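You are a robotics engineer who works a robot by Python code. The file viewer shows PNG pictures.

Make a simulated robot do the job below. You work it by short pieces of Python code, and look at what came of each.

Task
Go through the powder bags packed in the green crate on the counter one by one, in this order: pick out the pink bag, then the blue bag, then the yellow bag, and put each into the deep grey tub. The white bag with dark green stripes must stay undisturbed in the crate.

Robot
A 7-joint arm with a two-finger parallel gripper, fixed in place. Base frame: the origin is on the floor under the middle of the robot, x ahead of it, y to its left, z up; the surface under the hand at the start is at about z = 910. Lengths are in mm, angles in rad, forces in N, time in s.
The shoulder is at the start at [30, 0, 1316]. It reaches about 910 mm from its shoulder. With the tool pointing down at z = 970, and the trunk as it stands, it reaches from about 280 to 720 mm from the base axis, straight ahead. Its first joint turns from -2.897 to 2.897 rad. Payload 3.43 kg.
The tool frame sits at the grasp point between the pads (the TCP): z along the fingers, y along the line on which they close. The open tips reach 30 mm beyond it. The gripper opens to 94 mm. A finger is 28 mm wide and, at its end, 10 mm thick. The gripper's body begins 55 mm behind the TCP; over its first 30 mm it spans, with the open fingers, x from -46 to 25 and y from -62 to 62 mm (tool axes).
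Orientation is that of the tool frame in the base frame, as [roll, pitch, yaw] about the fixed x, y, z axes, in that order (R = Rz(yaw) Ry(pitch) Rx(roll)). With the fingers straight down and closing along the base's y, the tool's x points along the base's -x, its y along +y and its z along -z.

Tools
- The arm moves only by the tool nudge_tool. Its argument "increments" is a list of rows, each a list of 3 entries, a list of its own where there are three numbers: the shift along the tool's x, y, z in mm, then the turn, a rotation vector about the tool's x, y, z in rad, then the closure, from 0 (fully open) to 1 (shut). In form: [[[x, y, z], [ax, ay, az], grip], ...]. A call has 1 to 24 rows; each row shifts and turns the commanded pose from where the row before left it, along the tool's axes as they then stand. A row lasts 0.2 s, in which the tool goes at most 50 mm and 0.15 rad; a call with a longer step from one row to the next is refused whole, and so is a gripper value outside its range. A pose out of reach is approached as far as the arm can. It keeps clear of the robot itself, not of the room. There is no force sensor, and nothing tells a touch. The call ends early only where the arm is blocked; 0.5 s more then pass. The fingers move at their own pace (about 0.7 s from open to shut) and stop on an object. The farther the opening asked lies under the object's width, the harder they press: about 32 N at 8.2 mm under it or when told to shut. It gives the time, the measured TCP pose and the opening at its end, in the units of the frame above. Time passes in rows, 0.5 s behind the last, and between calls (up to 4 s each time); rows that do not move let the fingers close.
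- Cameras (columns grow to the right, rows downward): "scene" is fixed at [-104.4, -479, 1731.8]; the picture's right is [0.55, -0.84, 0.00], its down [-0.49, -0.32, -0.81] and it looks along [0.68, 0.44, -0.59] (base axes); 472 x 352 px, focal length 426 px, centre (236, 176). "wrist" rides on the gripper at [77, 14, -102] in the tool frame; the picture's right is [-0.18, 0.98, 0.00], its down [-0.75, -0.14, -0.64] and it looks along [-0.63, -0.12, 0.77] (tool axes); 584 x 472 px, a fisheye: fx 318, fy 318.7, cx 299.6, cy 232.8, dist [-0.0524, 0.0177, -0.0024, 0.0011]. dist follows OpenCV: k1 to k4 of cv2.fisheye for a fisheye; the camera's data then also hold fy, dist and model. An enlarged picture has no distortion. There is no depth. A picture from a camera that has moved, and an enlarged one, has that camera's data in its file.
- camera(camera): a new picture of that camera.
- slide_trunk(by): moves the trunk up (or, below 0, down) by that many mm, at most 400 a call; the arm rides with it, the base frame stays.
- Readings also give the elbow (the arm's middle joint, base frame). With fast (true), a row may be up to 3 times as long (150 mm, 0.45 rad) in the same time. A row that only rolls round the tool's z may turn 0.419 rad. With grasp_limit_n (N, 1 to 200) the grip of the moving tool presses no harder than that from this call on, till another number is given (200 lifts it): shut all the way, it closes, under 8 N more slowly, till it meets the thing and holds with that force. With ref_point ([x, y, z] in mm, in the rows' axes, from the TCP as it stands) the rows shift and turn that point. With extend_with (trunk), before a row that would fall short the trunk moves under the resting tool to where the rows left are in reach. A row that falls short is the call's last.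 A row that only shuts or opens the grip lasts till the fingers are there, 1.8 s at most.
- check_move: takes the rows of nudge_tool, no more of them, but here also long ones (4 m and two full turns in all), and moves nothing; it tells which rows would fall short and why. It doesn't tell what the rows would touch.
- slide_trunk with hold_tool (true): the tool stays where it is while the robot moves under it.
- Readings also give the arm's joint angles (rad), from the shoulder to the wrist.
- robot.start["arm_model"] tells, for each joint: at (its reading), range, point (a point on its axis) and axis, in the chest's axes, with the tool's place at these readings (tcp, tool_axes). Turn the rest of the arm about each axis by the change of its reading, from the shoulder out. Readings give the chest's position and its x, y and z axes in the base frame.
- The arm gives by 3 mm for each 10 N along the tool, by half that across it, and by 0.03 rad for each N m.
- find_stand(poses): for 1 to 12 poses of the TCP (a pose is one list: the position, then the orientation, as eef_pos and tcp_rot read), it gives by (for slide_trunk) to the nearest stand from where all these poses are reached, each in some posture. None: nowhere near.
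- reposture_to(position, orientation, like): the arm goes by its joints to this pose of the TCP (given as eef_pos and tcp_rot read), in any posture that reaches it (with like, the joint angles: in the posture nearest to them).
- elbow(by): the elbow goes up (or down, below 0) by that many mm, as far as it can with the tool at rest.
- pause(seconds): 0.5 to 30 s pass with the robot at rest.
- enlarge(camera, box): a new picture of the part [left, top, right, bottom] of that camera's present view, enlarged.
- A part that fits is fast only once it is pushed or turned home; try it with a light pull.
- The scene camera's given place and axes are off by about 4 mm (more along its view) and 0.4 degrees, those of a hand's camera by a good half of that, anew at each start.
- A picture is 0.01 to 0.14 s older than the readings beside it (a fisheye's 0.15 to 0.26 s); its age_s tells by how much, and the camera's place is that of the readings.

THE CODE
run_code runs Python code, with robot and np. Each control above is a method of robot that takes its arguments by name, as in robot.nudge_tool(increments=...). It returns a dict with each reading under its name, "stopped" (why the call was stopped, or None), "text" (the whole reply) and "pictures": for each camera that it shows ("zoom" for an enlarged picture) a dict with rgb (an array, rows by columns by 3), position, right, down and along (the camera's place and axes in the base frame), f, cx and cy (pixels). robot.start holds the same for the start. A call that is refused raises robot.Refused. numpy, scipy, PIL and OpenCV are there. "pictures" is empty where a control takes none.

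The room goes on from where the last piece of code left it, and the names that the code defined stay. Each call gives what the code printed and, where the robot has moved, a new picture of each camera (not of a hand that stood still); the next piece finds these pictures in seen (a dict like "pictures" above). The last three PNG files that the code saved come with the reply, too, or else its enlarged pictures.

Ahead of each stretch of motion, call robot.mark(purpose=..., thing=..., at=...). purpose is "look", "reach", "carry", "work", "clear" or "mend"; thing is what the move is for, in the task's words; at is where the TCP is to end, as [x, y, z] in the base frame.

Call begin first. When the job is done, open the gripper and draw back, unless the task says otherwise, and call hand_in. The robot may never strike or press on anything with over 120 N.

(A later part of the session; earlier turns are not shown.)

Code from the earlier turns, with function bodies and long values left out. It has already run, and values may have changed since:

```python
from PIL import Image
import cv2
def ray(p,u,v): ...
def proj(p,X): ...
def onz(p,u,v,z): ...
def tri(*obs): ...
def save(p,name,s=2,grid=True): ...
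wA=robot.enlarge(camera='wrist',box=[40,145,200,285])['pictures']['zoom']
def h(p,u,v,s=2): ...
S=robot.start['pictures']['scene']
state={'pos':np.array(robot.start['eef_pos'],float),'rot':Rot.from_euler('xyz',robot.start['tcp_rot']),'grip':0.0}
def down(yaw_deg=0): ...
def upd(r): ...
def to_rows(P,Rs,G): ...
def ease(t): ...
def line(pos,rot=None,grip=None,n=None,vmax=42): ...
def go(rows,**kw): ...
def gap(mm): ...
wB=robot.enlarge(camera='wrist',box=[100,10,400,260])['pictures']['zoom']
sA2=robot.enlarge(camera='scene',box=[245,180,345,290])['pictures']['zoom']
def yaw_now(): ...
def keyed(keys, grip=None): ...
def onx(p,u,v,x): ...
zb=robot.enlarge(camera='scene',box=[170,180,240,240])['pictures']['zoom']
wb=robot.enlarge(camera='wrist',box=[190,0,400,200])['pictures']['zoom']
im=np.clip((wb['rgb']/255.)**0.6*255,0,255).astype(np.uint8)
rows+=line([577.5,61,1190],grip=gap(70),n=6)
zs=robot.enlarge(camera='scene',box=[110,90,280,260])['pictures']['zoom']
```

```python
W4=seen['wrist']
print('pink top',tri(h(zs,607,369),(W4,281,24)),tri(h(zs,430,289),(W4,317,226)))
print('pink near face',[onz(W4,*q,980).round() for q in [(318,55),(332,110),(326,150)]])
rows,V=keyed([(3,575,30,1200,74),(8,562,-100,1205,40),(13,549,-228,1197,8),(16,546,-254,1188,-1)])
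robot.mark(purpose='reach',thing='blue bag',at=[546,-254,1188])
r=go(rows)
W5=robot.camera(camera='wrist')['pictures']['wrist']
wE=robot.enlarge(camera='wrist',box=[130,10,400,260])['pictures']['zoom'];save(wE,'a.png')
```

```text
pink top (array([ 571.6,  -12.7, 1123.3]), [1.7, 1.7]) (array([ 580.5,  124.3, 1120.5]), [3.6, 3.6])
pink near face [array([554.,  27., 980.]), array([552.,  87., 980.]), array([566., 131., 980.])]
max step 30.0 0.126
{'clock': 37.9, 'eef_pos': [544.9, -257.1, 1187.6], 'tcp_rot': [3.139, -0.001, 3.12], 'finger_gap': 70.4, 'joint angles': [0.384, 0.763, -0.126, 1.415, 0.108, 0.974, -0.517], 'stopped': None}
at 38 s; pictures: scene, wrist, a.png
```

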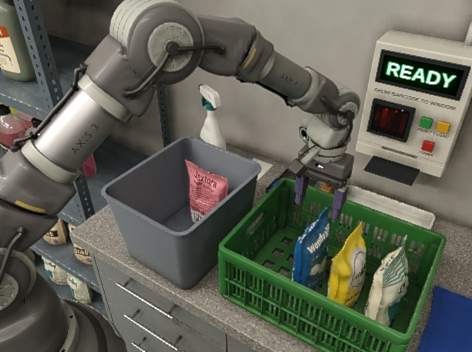

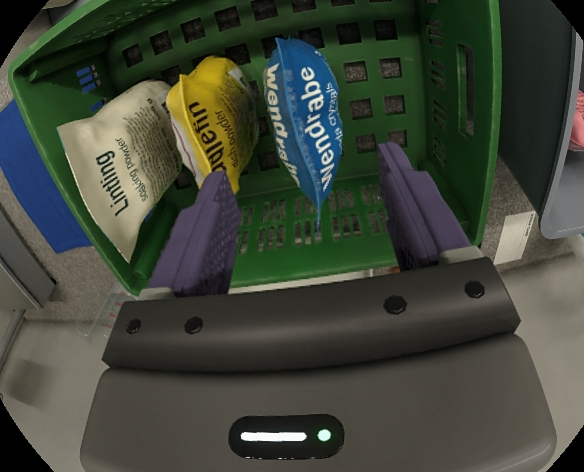

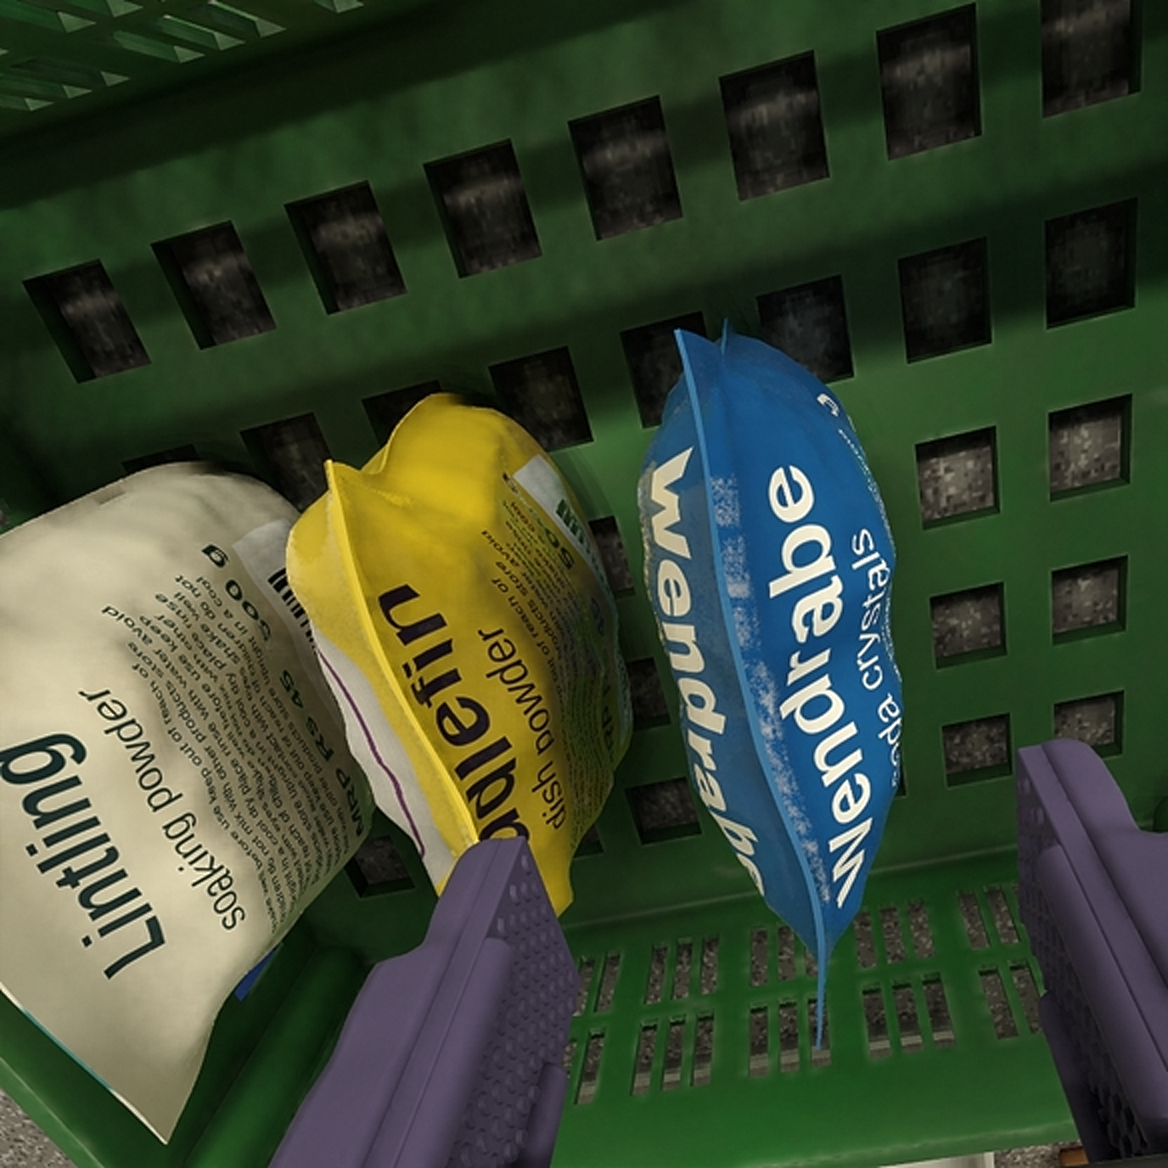

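```python
print(W5['position'])
print('blue near',tri(h(sA2,512,398),h(wE,677,330)),'far',tri(h(sA2,700,156),h(wE,820,1048)))
print('seam',[onz(*h(wE,*q),1124).round() for q in [(677,330),(705,480),(730,630),(770,770),(815,900),(820,1048)]])
for z in (1080,1050,1020):
    print(z,'blue',[onz(*h(wE,*q),z).round() for q in [(640,500),(655,620),(700,780),(893,550),(903,700),(890,810)]])
for z in (1040,1000,960,930):
    print(z,'yellow +y face',[onz(*h(wE,*q),z).round() for q in [(600,580),(632,700),(600,800)]])
print('yel seam',[onz(*h(wE,*q),1102).round() for q in [(328,462),(355,590),(400,700),(460,810)]])
print('yel text O/dish',tri(h(wE,557,822),h(wB,352,865)),tri(h(wE,492,630),h(wB,262,724)))
print('blue r of crystals',tri(h(wE,865,540),h(wB,508,645)))
```

```text
[ 469.1 -242.5 1290.3]
blue near (array([ 477.5, -254.5, 1122.9]), [1.5, 1.5]) far (array([ 604.9, -258.5, 1132.6]), [1.6, 1.6])
seam [array([ 478., -256., 1124.]), array([ 497., -256., 1124.]), array([ 519., -258., 1124.]), array([ 544., -256., 1124.]), array([ 572., -253., 1124.]), array([ 610., -259., 1124.])]
1080 blue [array([ 505., -273., 1080.]), array([ 527., -276., 1080.]), array([ 563., -276., 1080.]), array([ 523., -227., 1080.]), array([ 554., -228., 1080.]), array([ 579., -234., 1080.])]
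1050 blue [array([ 510., -277., 1050.]), array([ 535., -281., 1050.]), array([ 576., -281., 1050.]), array([ 531., -225., 1050.]), array([ 566., -226., 1050.]), array([ 595., -233., 1050.])]
1020 blue [array([ 515., -282., 1020.]), array([ 543., -286., 1020.]), array([ 589., -286., 1020.]), array([ 539., -222., 1020.]), array([ 578., -224., 1020.]), array([ 610., -232., 1020.])]
1040 yellow +y face [array([ 526., -293., 1040.]), array([ 555., -294., 1040.]), array([ 580., -311., 1040.])]
1000 yellow +y face [array([ 535., -301., 1000.]), array([ 569., -302., 1000.]), array([ 598., -322., 1000.])]
960 yellow +y face [array([ 544., -309.,  960.]), array([ 583., -311.,  960.]), array([ 616., -333.,  960.])]
930 yellow +y face [array([ 551., -315.,  930.]), array([ 593., -317.,  930.]), array([ 629., -341.,  930.])]
yel seam [array([ 485., -319., 1102.]), array([ 504., -324., 1102.]), array([ 525., -325., 1102.]), array([ 549., -323., 1102.])]
yel text O/dish (array([ 576.3, -318.8, 1058.2]), [0.4, 0.4]) (array([ 528.5, -317.4, 1057.4]), [1.4, 1.4])
blue r of crystals (array([ 522.1, -231.7, 1074.8]), [0.3, 0.3])
at 38 s; pictures: none, as the robot has not moved
```

```python
robot.mark(purpose='reach',thing='blue bag',at=[544,-254,1064])
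rows=line([544,-253.5,1064],down(-1.5),gap(70),n=7)
rows.append([[0,0,0],[0,0,0],gap(70)])
rows.append([[0,0,0],[0,0,0],1.0])
r=go(rows)
g=r['finger_gap']
za=robot.enlarge(camera='scene',box=[265,180,375,310])['pictures']['zoom'];save(za,'a.png')
if 18<g<45:
    robot.mark(purpose='carry',thing='blue bag',at=[544,-252,1100])
    r=go(line([544,-252,1100],n=6))
    zb=robot.enlarge(camera='scene',box=[265,180,375,310])['pictures']['zoom'];save(zb,'b.png')
```

```text
{'clock': 41.5, 'eef_pos': [542.9, -252.4, 1064.2], 'tcp_rot': [3.139, -0.001, 3.12], 'finger_gap': 31.5, 'joint angles': [0.393, 0.96, -0.101, 1.449, 0.126, 0.742, -0.522], 'stopped': None}
{'clock': 43.1, 'eef_pos': [545.4, -252.5, 1099.3], 'tcp_rot': [3.139, -0.003, 3.12], 'finger_gap': 30.9, 'joint angles': [0.368, 0.901, -0.138, 1.449, 0.154, 0.806, -0.541], 'stopped': None}
at 43 s; pictures: scene, wrist, a.png, b.png
```

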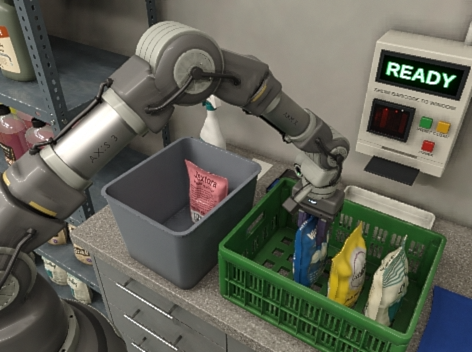

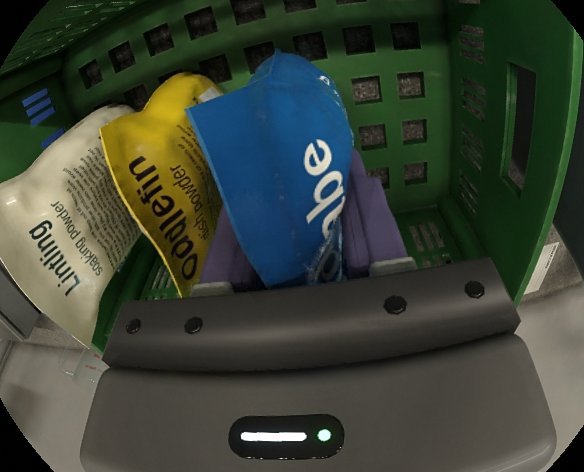

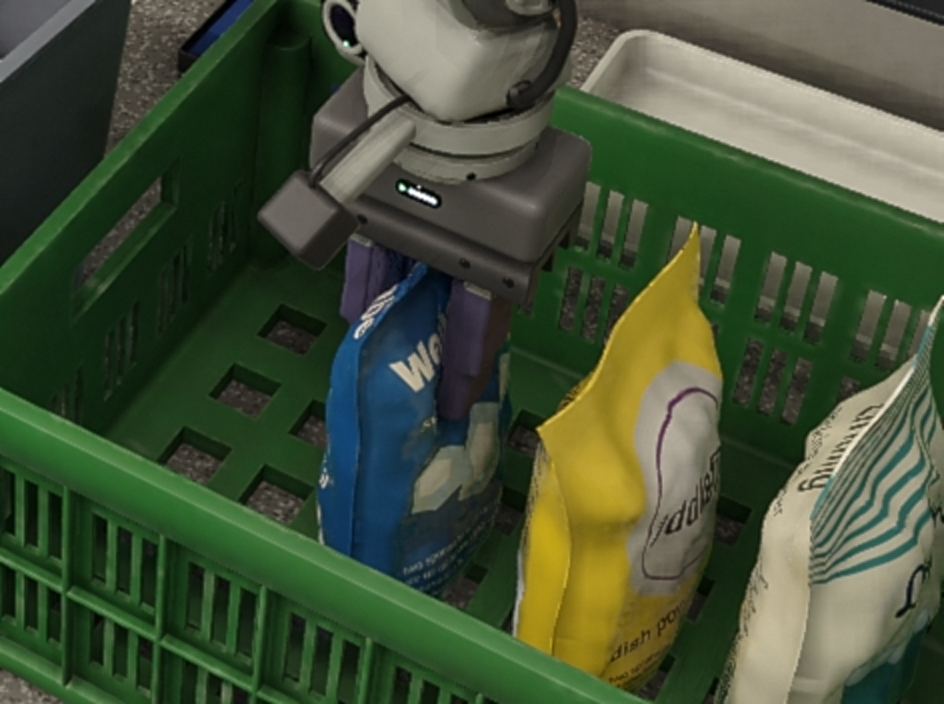

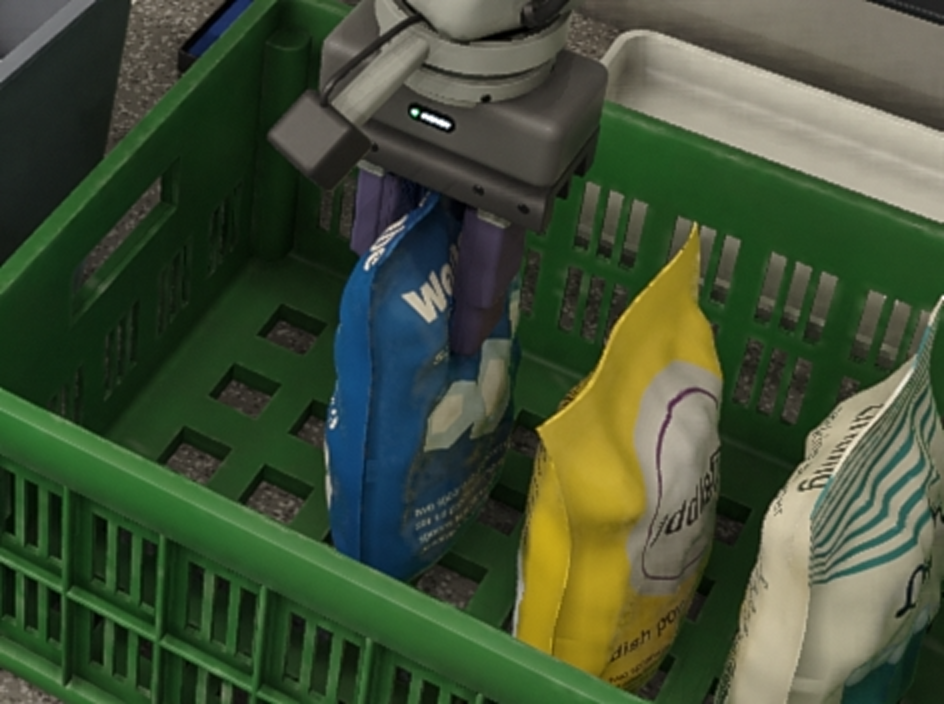

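```python
def shifted(p,t):
    q=dict(p);q['position']=np.array(p['position'])-np.array(t);return q
A=shifted(zs,[577.3,60.9,1062.3]);B=shifted(zs,[578.7,63.1,1190.1])
print('lens',tri(h(A,426,261),h(B,406,54)))
print('led',tri(h(A,429,275),h(B,409,70)))
print('low',tri(h(A,405,293),h(B,380,97)))
print('cam low',tri(h(A,594,325),h(B,590,123)))
print('cam led',tri(h(A,541,286),h(B,532,90)))
```

```text
lens (array([-47.8,  23. , 123.7]), [0.2, 0.2])
led (array([-48.4,  21.3, 115.2]), [0.3, 0.3])
low (array([-40.7,  49.3,  88. ]), [1.3, 1.3])
cam low (array([-13. , -68.7,  94.5]), [0.5, 0.5])
cam led (array([  9.7, -14.6,  88.3]), [0.2, 0.2])
at 43 s; pictures: none, as the robot has not moved
```

```python
rows,V=keyed([(2,545,-251,1130,-1.4),(5,543,-243,1225,-1.4),(8,536,-205,1300,-1.5),(11,518,-115,1324,-1.8),(15,486,20,1324,-2.2),(18,466,98,1312,-2.3),(20,462,111,1298,-2.3)])
robot.mark(purpose='carry',thing='blue bag',at=[462,111,1298])
r=go(rows)
zc=robot.enlarge(camera='scene',box=[80,70,280,270])['pictures']['zoom'];save(zc,'a.png')
```

```text
max step 36.3 0.004
{'clock': 47.7, 'eef_pos': [463.1, 111.9, 1297.1], 'tcp_rot': [3.141, 0.002, 3.103], 'finger_gap': 28.9, 'joint angles': [-0.267, 0.298, -0.016, 1.841, 0.005, 1.0, 0.288], 'stopped': None}
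at 48 s; pictures: scene, wrist, a.png
```

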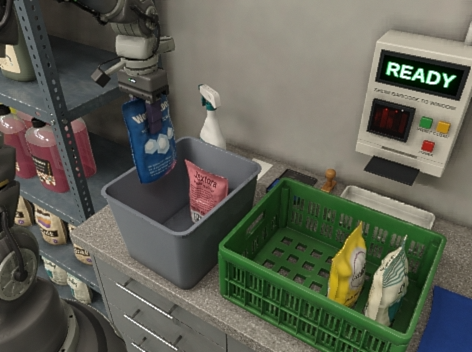

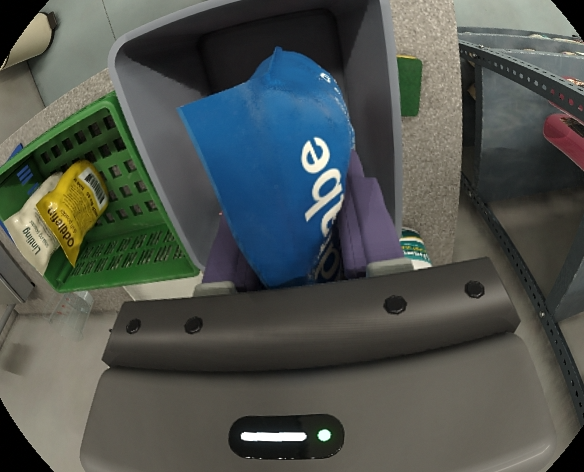

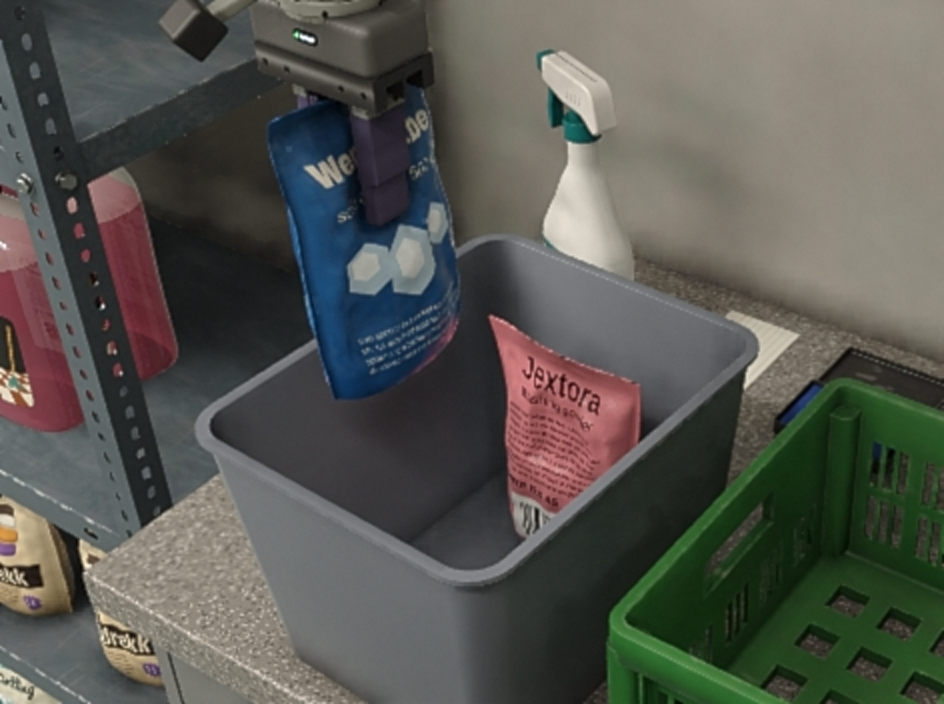

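```python
def ony(p,u,v,y):
    o,d=ray(p,u,v); return o+d*(y-o[1])/d[1]
print([ony(*h(zc,*q),110).round() for q in [(335,395),(300,260),(460,290),(455,335)]])
robot.mark(purpose='carry',thing='blue bag',at=[462,113,1060])
rows,V=keyed([(2,462,112,1268,-2.3),(6,462,113,1135,-2.3),(9,462,113,1074,-2.3),(12,462,113,1060,-2.3)])
r=go(rows)
zd=robot.enlarge(camera='scene',box=[95,110,265,280])['pictures']['zoom'];save(zd,'a.png')
```

```text
[array([ 410.,  110., 1165.]), array([ 400.,  110., 1270.]), array([ 533.,  110., 1177.]), array([ 524.,  110., 1145.])]
max step 38.1 0.002
{'clock': 50.6, 'eef_pos': [461.0, 112.9, 1060.9], 'tcp_rot': [-3.139, -0.003, 3.095], 'finger_gap': 28.9, 'joint angles': [-0.264, 0.745, -0.009, 1.976, 0.012, 0.422, 0.29], 'stopped': None}
at 51 s; pictures: scene, wrist, a.png
```

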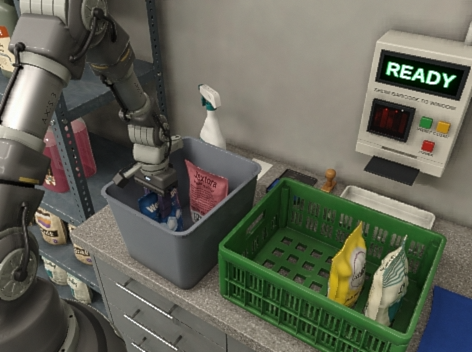

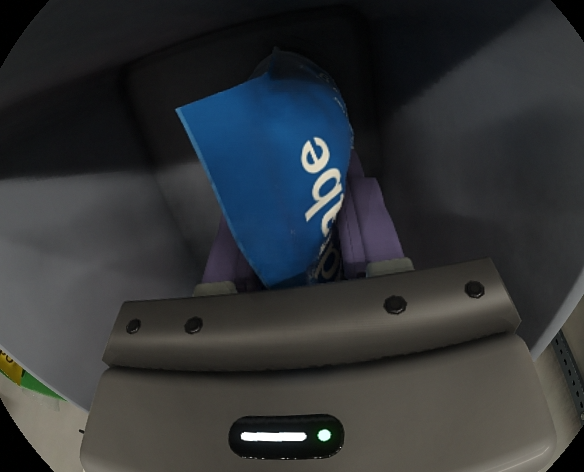

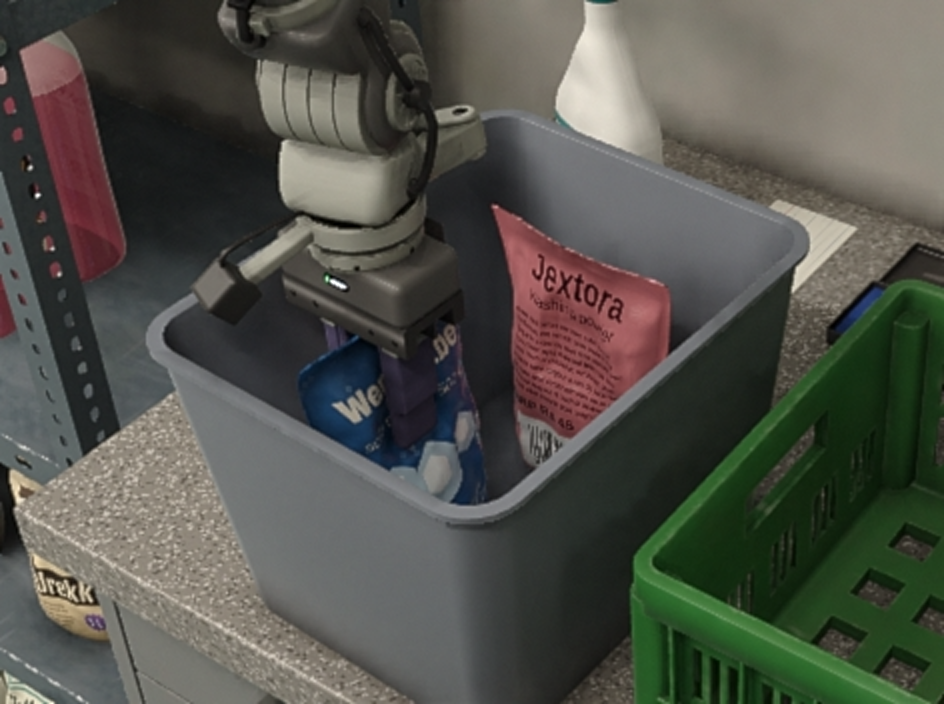

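```python
robot.mark(purpose='clear',thing='blue bag',at=[461,112,1190])
rows=[[[0,0,0],[0,0,0],gap(g)] for g in (30,40,52,64,72)]+[[[0,0,0],[0,0,0],gap(72)]]*2
rows+=line([461,112,1190],grip=gap(72),n=6)
r=go(rows)
zd=robot.enlarge(camera='scene',box=[95,110,265,280])['pictures']['zoom'];save(zd,'a.png')
```

```text
{'clock': 54.6, 'eef_pos': [461.8, 111.3, 1189.6], 'tcp_rot': [-3.139, -0.003, 3.095], 'finger_gap': 72.0, 'joint angles': [-0.264, 0.464, -0.014, 1.96, 0.009, 0.719, 0.29], 'stopped': None}
at 55 s; pictures: scene, wrist, a.png
```

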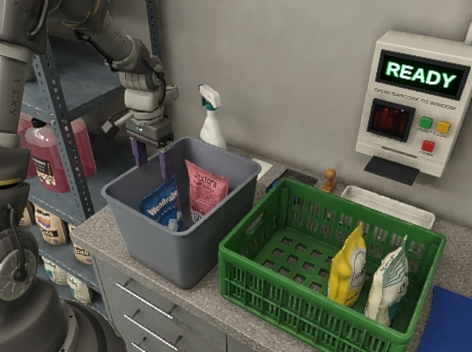

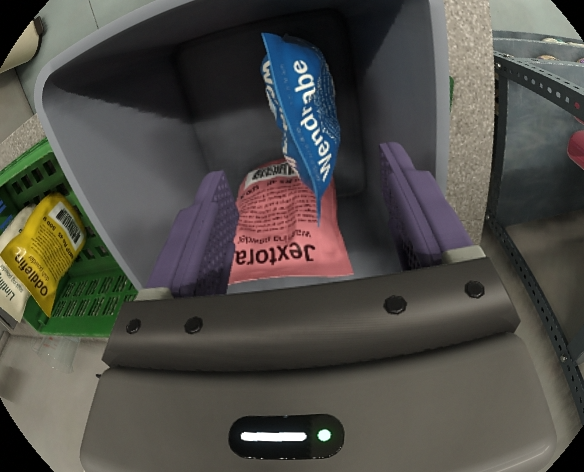

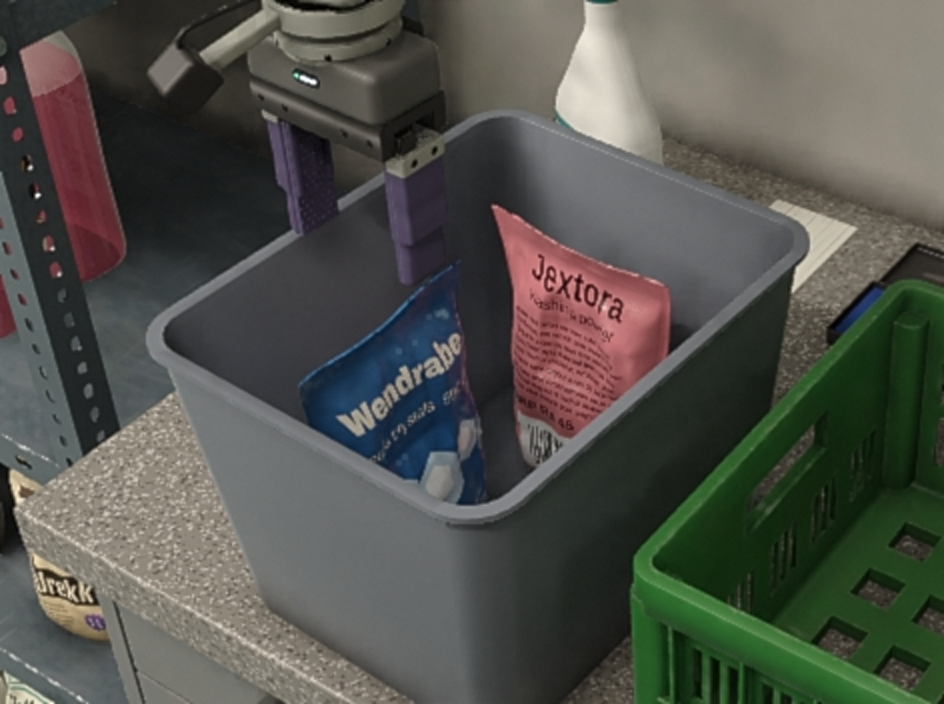

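```python
W6=seen['wrist']
print('blue top',tri(h(zd,303,385),(W6,262,33)),tri(h(zd,459,261),(W6,319,222)))
print('blue -y face',[onz(W6,*q,1050).round() for q in [(262,70),(268,110),(283,150)]])
print('pink bottom',[onz(W6,*q,920).round() for q in [(245,178),(280,160)]])
print('floor',[onz(W6,*q,914).round() for q in [(180,50),(195,130),(212,175),(340,15)]])
rows,V=keyed([(3,470,70,1198,-2.5),(9,512,-140,1203,-3.3),(13,545,-288,1193,-4),(16,553,-328,1180,-4.2)])
robot.mark(purpose='reach',thing='yellow bag',at=[553,-328,1180])
r=go(rows)
W7=robot.camera(camera='wrist')['pictures']['wrist']
wF=robot.enlarge(camera='wrist',box=[130,10,400,260])['pictures']['zoom'];save(wF,'a.png')
sF=robot.enlarge(camera='scene',box=[320,210,420,330])['pictures']['zoom'];save(sF,'b.png')
```

```text
blue top (array([ 390.8,  107.2, 1119.5]), [1.1, 1.1]) (array([ 524.3,  110.4, 1117.7]), [3.3, 3.3])
blue -y face [array([ 420.,   92., 1050.]), array([ 454.,   87., 1050.]), array([ 491.,   90., 1050.])]
pink bottom [array([576.,   8., 920.]), array([561.,  61., 920.])]
floor [array([382., -18., 914.]), array([491., -37., 914.]), array([562., -39., 914.]), array([393., 173., 914.])]
max step 43.8 0.004
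{'clock': 58.3, 'eef_pos': [553.4, -326.8, 1180.9], 'tcp_rot': [-3.139, -0.004, 3.075], 'finger_gap': 72.0, 'joint angles': [0.518, 0.885, -0.073, 1.196, 0.061, 1.065, -0.529], 'stopped': None}
at 58 s; pictures: scene, wrist, a.png, b.png
```

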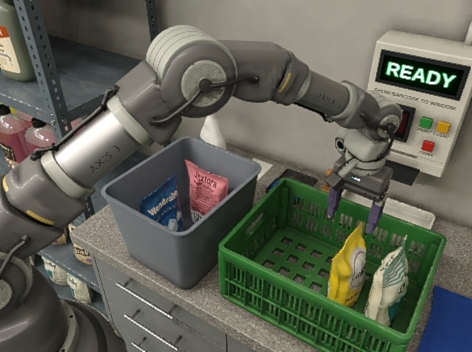

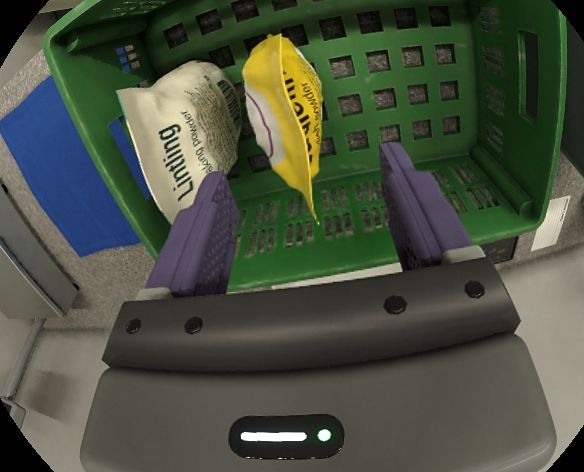

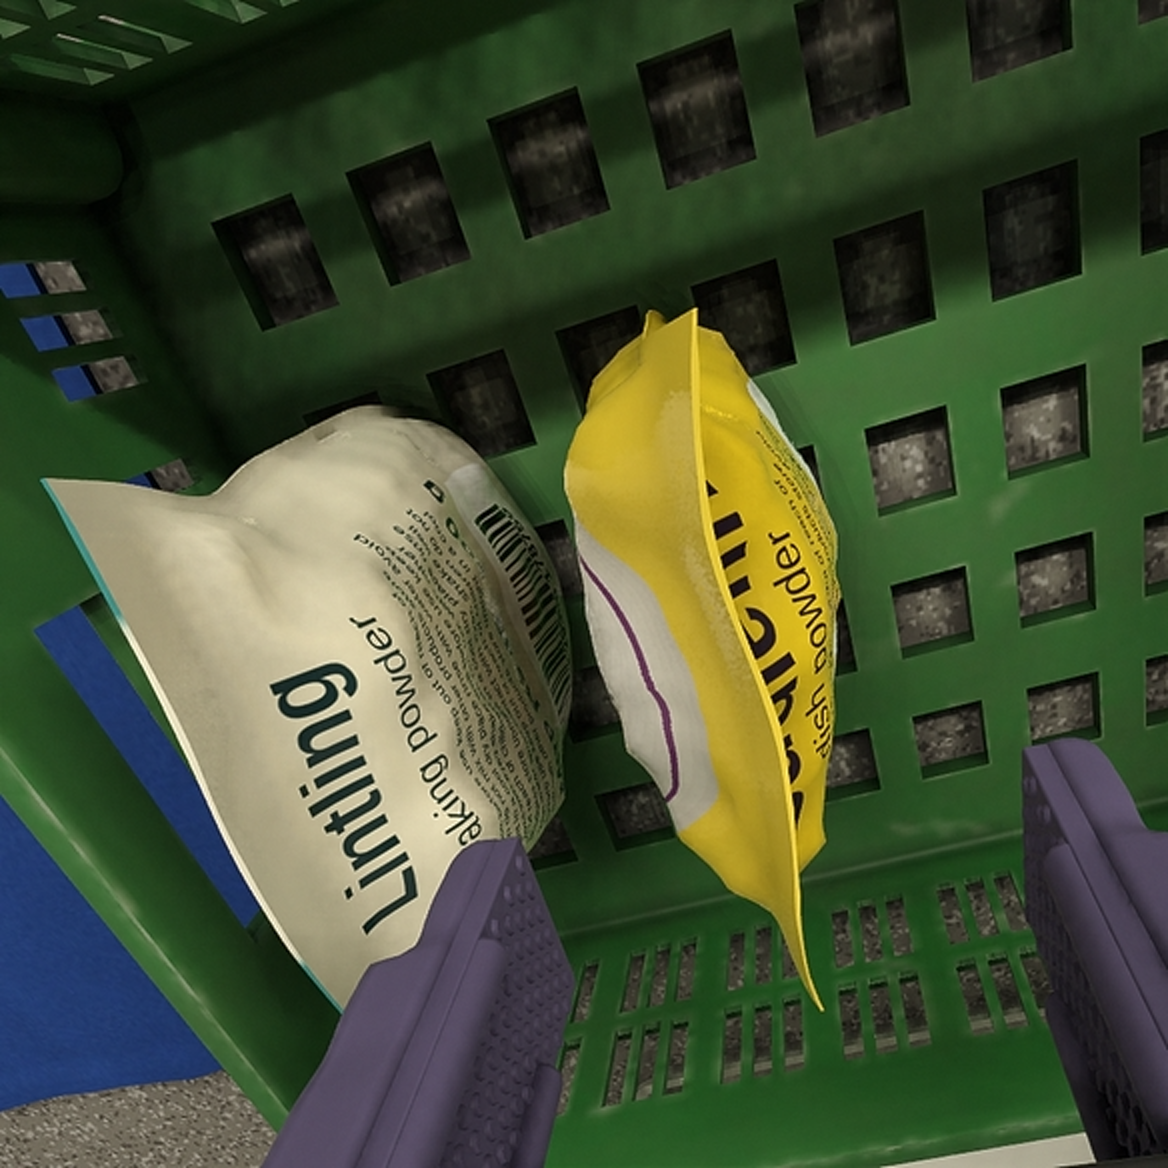

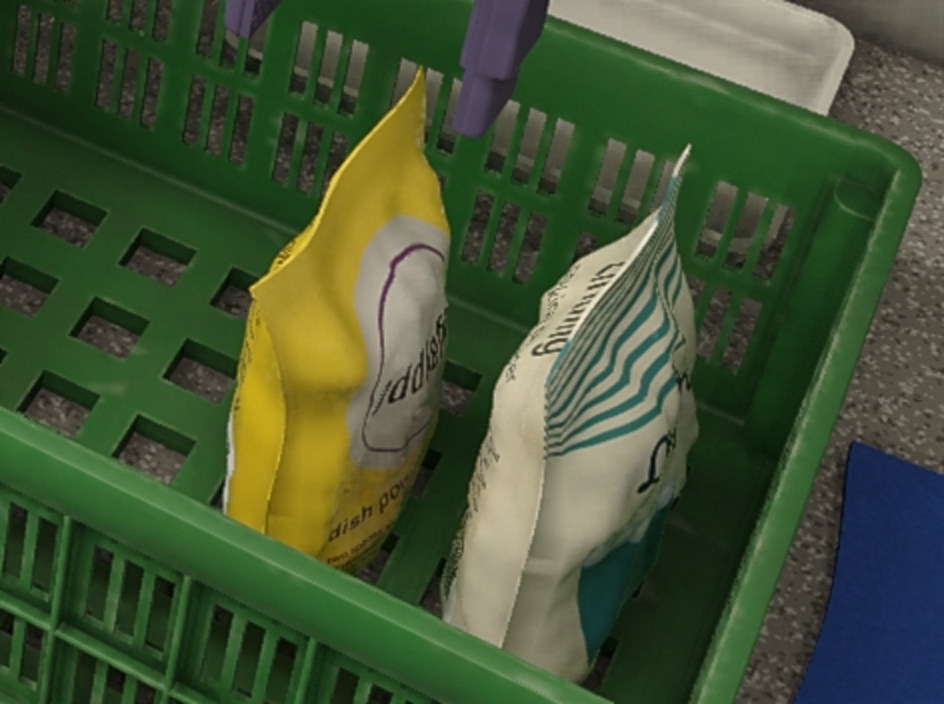

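```python
print(W7['position'])
print('yel near',tri(h(sF,251,288),h(wF,696,308)),'far',tri(h(sF,421,66),h(wF,823,1011)))
print('white near',tri(h(sF,548,380),h(wF,42,480)))
print('seam',[onz(*h(wF,*q),1102).round() for q in [(696,308),(703,490),(740,620),(780,740),(797,880),(823,1011)]])
for z in (1060,1030,1000):
    print(z,'yel',[onz(*h(wF,*q),z).round() for q in [(566,480),(590,630),(630,750),(680,840),(838,540),(836,680),(825,830)]])
print('purple ring',tri(h(sF,395,262),h(wF,655,688)),tri(h(sF,444,255),h(wF,672,797)))
# white bag +y face from text features seen in two wrist pictures
print('white r of powder',tri(h(wF,355,622),h(wE,82,692),h(wA,365,660)))
print('white g',tri(h(wF,433,490),h(wE,213,553),h(wA,484,517)))
print('white L',tri(h(wF,370,928),h(wE,112,972),h(wA,392,820)))
print('white avoid d',tri(h(wF,358,541),h(wE,106,611)))
print('white k',tri(h(wF,455,812),h(wE,203,858)))
for z in (1040,1000,960):
    print(z,'white sil',[onz(*h(wF,*q),z).round() for q in [(545,540),(570,680),(560,790)]])
```

```text
[ 478.7 -308.4 1282.3]
yel near (array([ 484.9, -319.6, 1105.9]), [1.1, 1.1]) far (array([ 609.5, -329.5, 1115.7]), [1.0, 1.0])
white near (array([ 480.8, -415.8, 1124.9]), [0.8, 0.8])
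seam [array([ 485., -321., 1102.]), array([ 509., -327., 1102.]), array([ 530., -326., 1102.]), array([ 553., -325., 1102.]), array([ 584., -328., 1102.]), array([ 619., -331., 1102.])]
1060 yel [array([ 507., -357., 1060.]), array([ 536., -363., 1060.]), array([ 564., -363., 1060.]), array([ 589., -359., 1060.]), array([ 531., -307., 1060.]), array([ 560., -313., 1060.]), array([ 596., -323., 1060.])]
1030 yel [array([ 511., -364., 1030.]), array([ 543., -370., 1030.]), array([ 575., -371., 1030.]), array([ 604., -366., 1030.]), array([ 538., -306., 1030.]), array([ 571., -313., 1030.]), array([ 612., -325., 1030.])]
1000 yel [array([ 515., -370., 1000.]), array([ 551., -378., 1000.]), array([ 587., -378., 1000.]), array([ 619., -373., 1000.]), array([ 546., -306., 1000.]), array([ 582., -314., 1000.]), array([ 627., -327., 1000.])]
purple ring (array([ 544.4, -349.4, 1083. ]), [1.1, 1.1]) (array([ 578.1, -358.5, 1061.7]), [1.6, 1.6])
white r of powder (array([ 518.3, -404.9, 1074.3]), [0.4, 1.8, 1.7])
white g (array([ 508.7, -405.1,  995.1]), [0.7, 1.5, 1.4])
white L (array([ 576.4, -427.1, 1093.8]), [0.2, 1.2, 1.0])
white avoid d (array([ 508. , -410. , 1044.1]), [0.9, 0.9])
white k (array([ 563. , -406.2, 1069.6]), [1.3, 1.3])
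1040 white sil [array([ 520., -371., 1040.]), array([ 551., -377., 1040.]), array([ 577., -390., 1040.])]
1000 white sil [array([ 526., -381., 1000.]), array([ 563., -388., 1000.]), array([ 594., -404., 1000.])]
960 white sil [array([ 533., -391.,  960.]), array([ 575., -399.,  960.]), array([ 610., -417.,  960.])]
at 58 s; pictures: none, as the robot has not moved
```

```python
robot.mark(purpose='reach',thing='yellow bag',at=[551,-337,1045])
rows,V=keyed([(2,552,-334,1155,-4.5),(4,551,-337,1110,-4.5),(8,551,-337,1045,-4.5)])
rows.append([[0,0,0],[0,0,0],gap(72)])
rows.append([[0,0,0],[0,0,0],1.0])
r=go(rows)
g=r['finger_gap']
za=robot.enlarge(camera='scene',box=[320,210,420,330])['pictures']['zoom'];save(za,'a.png')
if 18<g<48:
    robot.mark(purpose='carry',thing='yellow bag',at=[551,-333,1082])
    r=go(line([551,-333,1082],n=6))
    zb=robot.enlarge(camera='scene',box=[320,210,420,330])['pictures']['zoom'];save(zb,'b.png')
```

```text
max step 23.2 0.008
{'clock': 62.7, 'eef_pos': [551.1, -338.1, 1043.4], 'tcp_rot': [-3.137, 0.002, 3.059], 'finger_gap': 37.0, 'joint angles': [0.541, 1.112, -0.063, 1.18, 0.073, 0.846, -0.536], 'stopped': None}
{'clock': 64.5, 'eef_pos': [549.2, -333.5, 1083.3], 'tcp_rot': [-3.138, 0.002, 3.059], 'finger_gap': 36.5, 'joint angles': [0.532, 1.031, -0.065, 1.218, 0.07, 0.89, -0.529], 'stopped': None}
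at 64 s; pictures: scene, wrist, a.png, b.png
```

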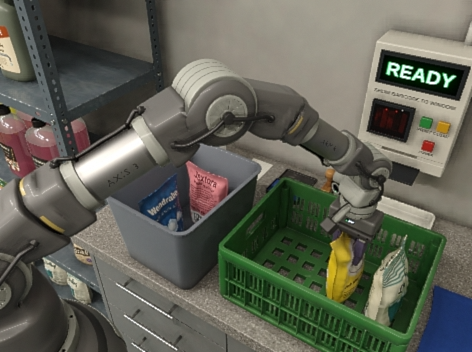

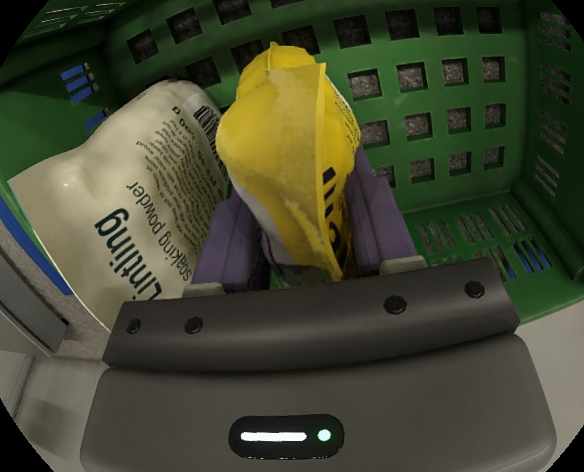

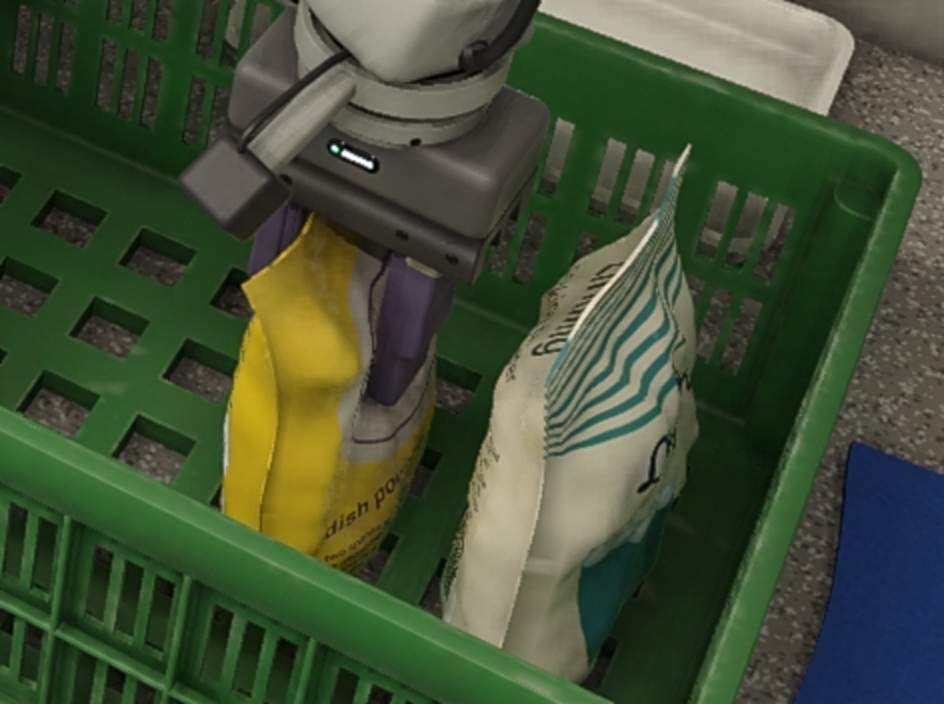

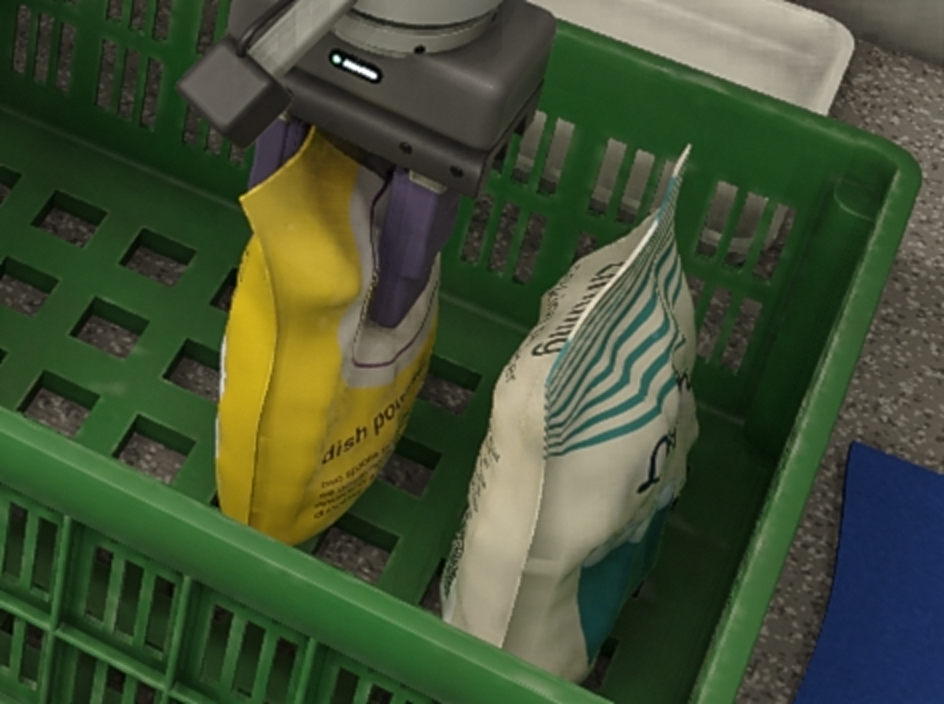

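```python
rows,V=keyed([(2,549,-330,1113,-4.6),(5,546,-312,1205,-4.3),(8,537,-262,1277,-3.9),(11,518,-170,1300,-3.4),(15,490,-50,1300,-2.7),(18,472,11,1290,-2.3),(20,469,22,1277,-2.3)])
robot.mark(purpose='carry',thing='yellow bag',at=[469,22,1277])
r=go(rows)
zc=robot.enlarge(camera='scene',box=[80,80,280,280])['pictures']['zoom'];save(zc,'a.png')
```

```text
max step 34.5 0.004
{'clock': 68.9, 'eef_pos': [470.7, 21.4, 1278.2], 'tcp_rot': [3.139, 0.001, 3.101], 'finger_gap': 34.7, 'joint angles': [-0.014, 0.309, 0.038, 1.892, -0.01, 0.941, 0.098], 'stopped': None}
at 69 s; pictures: scene, wrist, a.png
```

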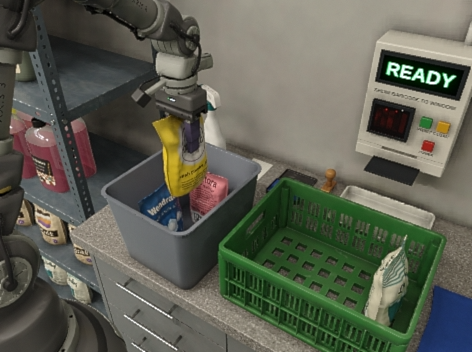

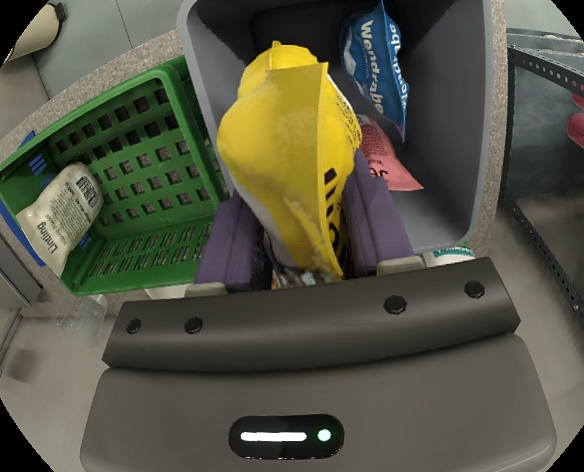

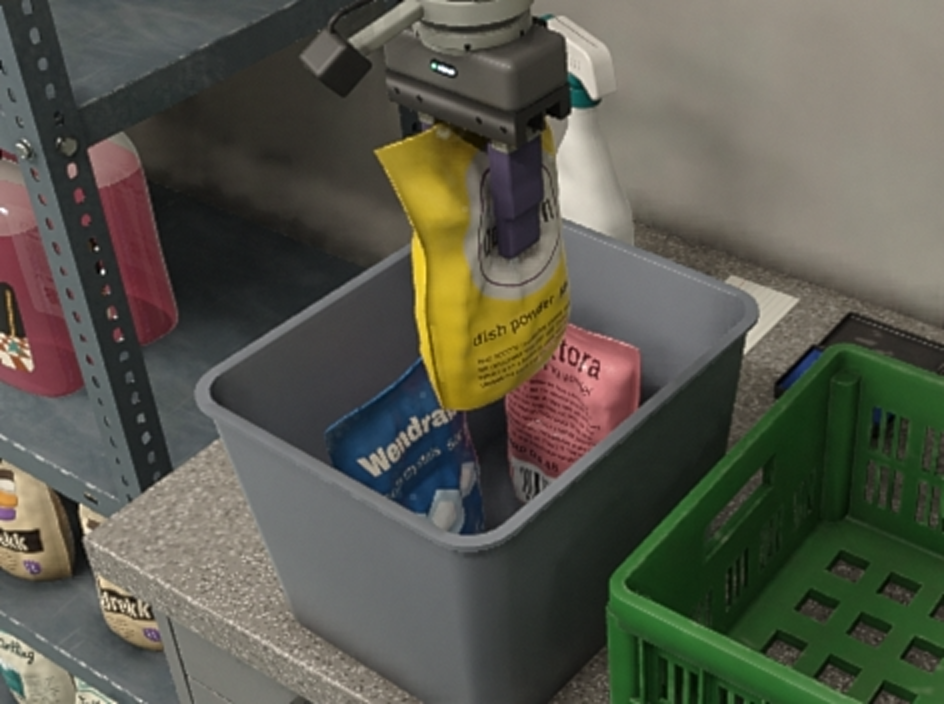

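```python
print([ony(*h(zc,*q),20).round() for q in [(445,408),(420,300),(570,300),(548,360)]])
robot.mark(purpose='carry',thing='yellow bag',at=[469,22,1040])
rows,V=keyed([(2,470,22,1249,-2.3),(6,470,22,1115,-2.3),(9,470,22,1054,-2.3),(12,470,22,1040,-2.3)])
r=go(rows)
zd=robot.enlarge(camera='scene',box=[95,110,265,280])['pictures']['zoom'];save(zd,'a.png')
```

```text
[array([ 410.,   20., 1166.]), array([ 399.,   20., 1251.]), array([ 536.,   20., 1172.]), array([ 510.,   20., 1139.])]
max step 38.4 0.003
{'clock': 71.7, 'eef_pos': [471.2, 23.6, 1039.9], 'tcp_rot': [3.139, 0.001, 3.101], 'finger_gap': 34.7, 'joint angles': [-0.035, 0.787, 0.019, 1.988, -0.028, 0.367, 0.115], 'stopped': None}
at 72 s; pictures: scene, wrist, a.png
```

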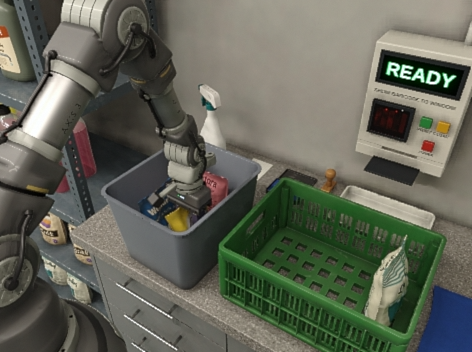

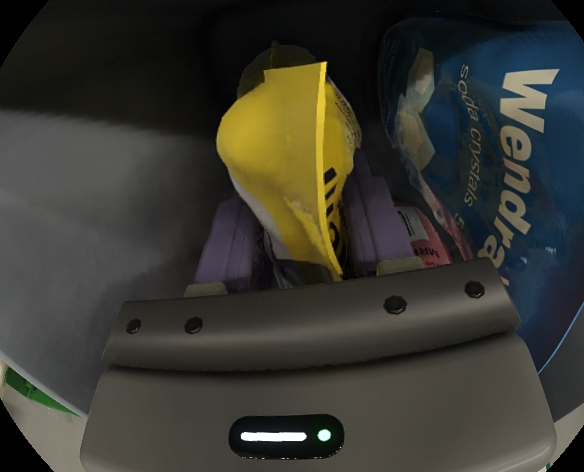

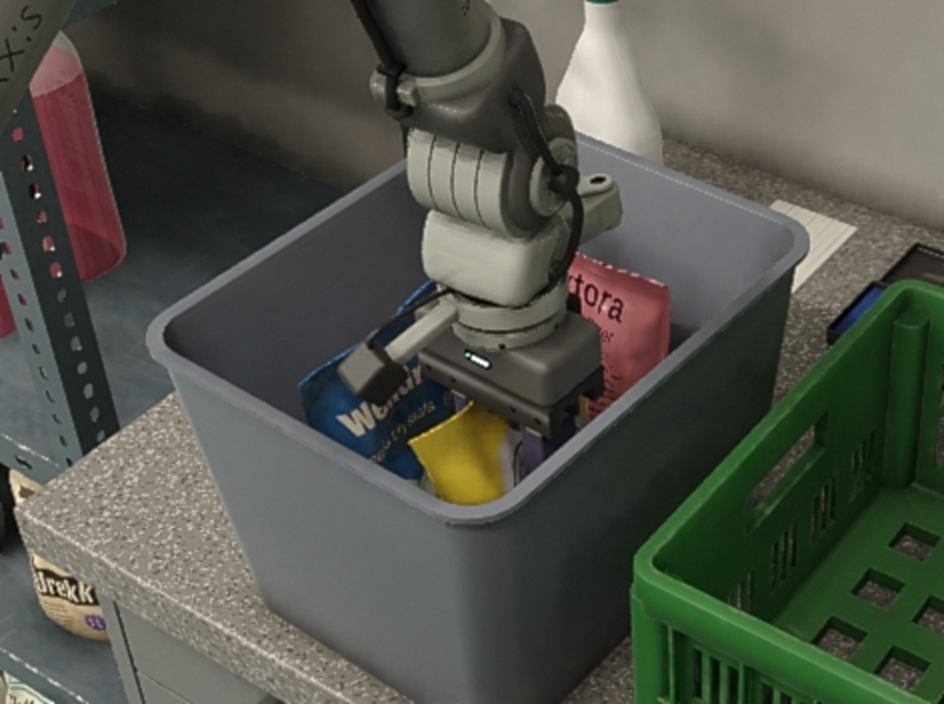

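```python
robot.mark(purpose='clear',thing='yellow bag',at=[450,30,1300])
rows=[[[0,0,0],[0,0,0],gap(g)] for g in (36,46,58,68,74)]+[[[0,0,0],[0,0,0],gap(74)]]*2
state['grip']=gap(74)
r2,V=keyed([(2,471,23,1068,-2.3,gap(74)),(5,470,23,1165,-2.3,gap(74)),(8,460,27,1262,-2.3,0.05),(11,450,30,1300,-2.3,0.0)])
r=go(rows+r2)
zd=robot.enlarge(camera='scene',box=[95,110,265,280])['pictures']['zoom'];save(zd,'a.png')
sG=robot.enlarge(camera='scene',box=[320,210,420,330])['pictures']['zoom'];save(sG,'b.png')
S2=robot.camera(camera='scene')['pictures']['scene']
d=np.abs(cv2.GaussianBlur(S2['rgb'],(3,3),0).astype(int)-cv2.GaussianBlur(S['rgb'],(3,3),0).astype(int)).max(2)
Image.fromarray(cv2.resize(np.clip(d*4,0,255).astype(np.uint8),None,fx=2,fy=2)).save('c.png')
```

```text
max step 35.7 0.003
{'clock': 76.1, 'eef_pos': [447.5, 30.3, 1300.8], 'tcp_rot': [-3.138, 0.003, 3.099], 'finger_gap': 93.0, 'joint angles': [-0.04, 0.229, 0.037, 1.932, -0.014, 0.981, 0.124], 'stopped': None}
at 76 s; pictures: scene, wrist, a.png, b.png, c.png
```

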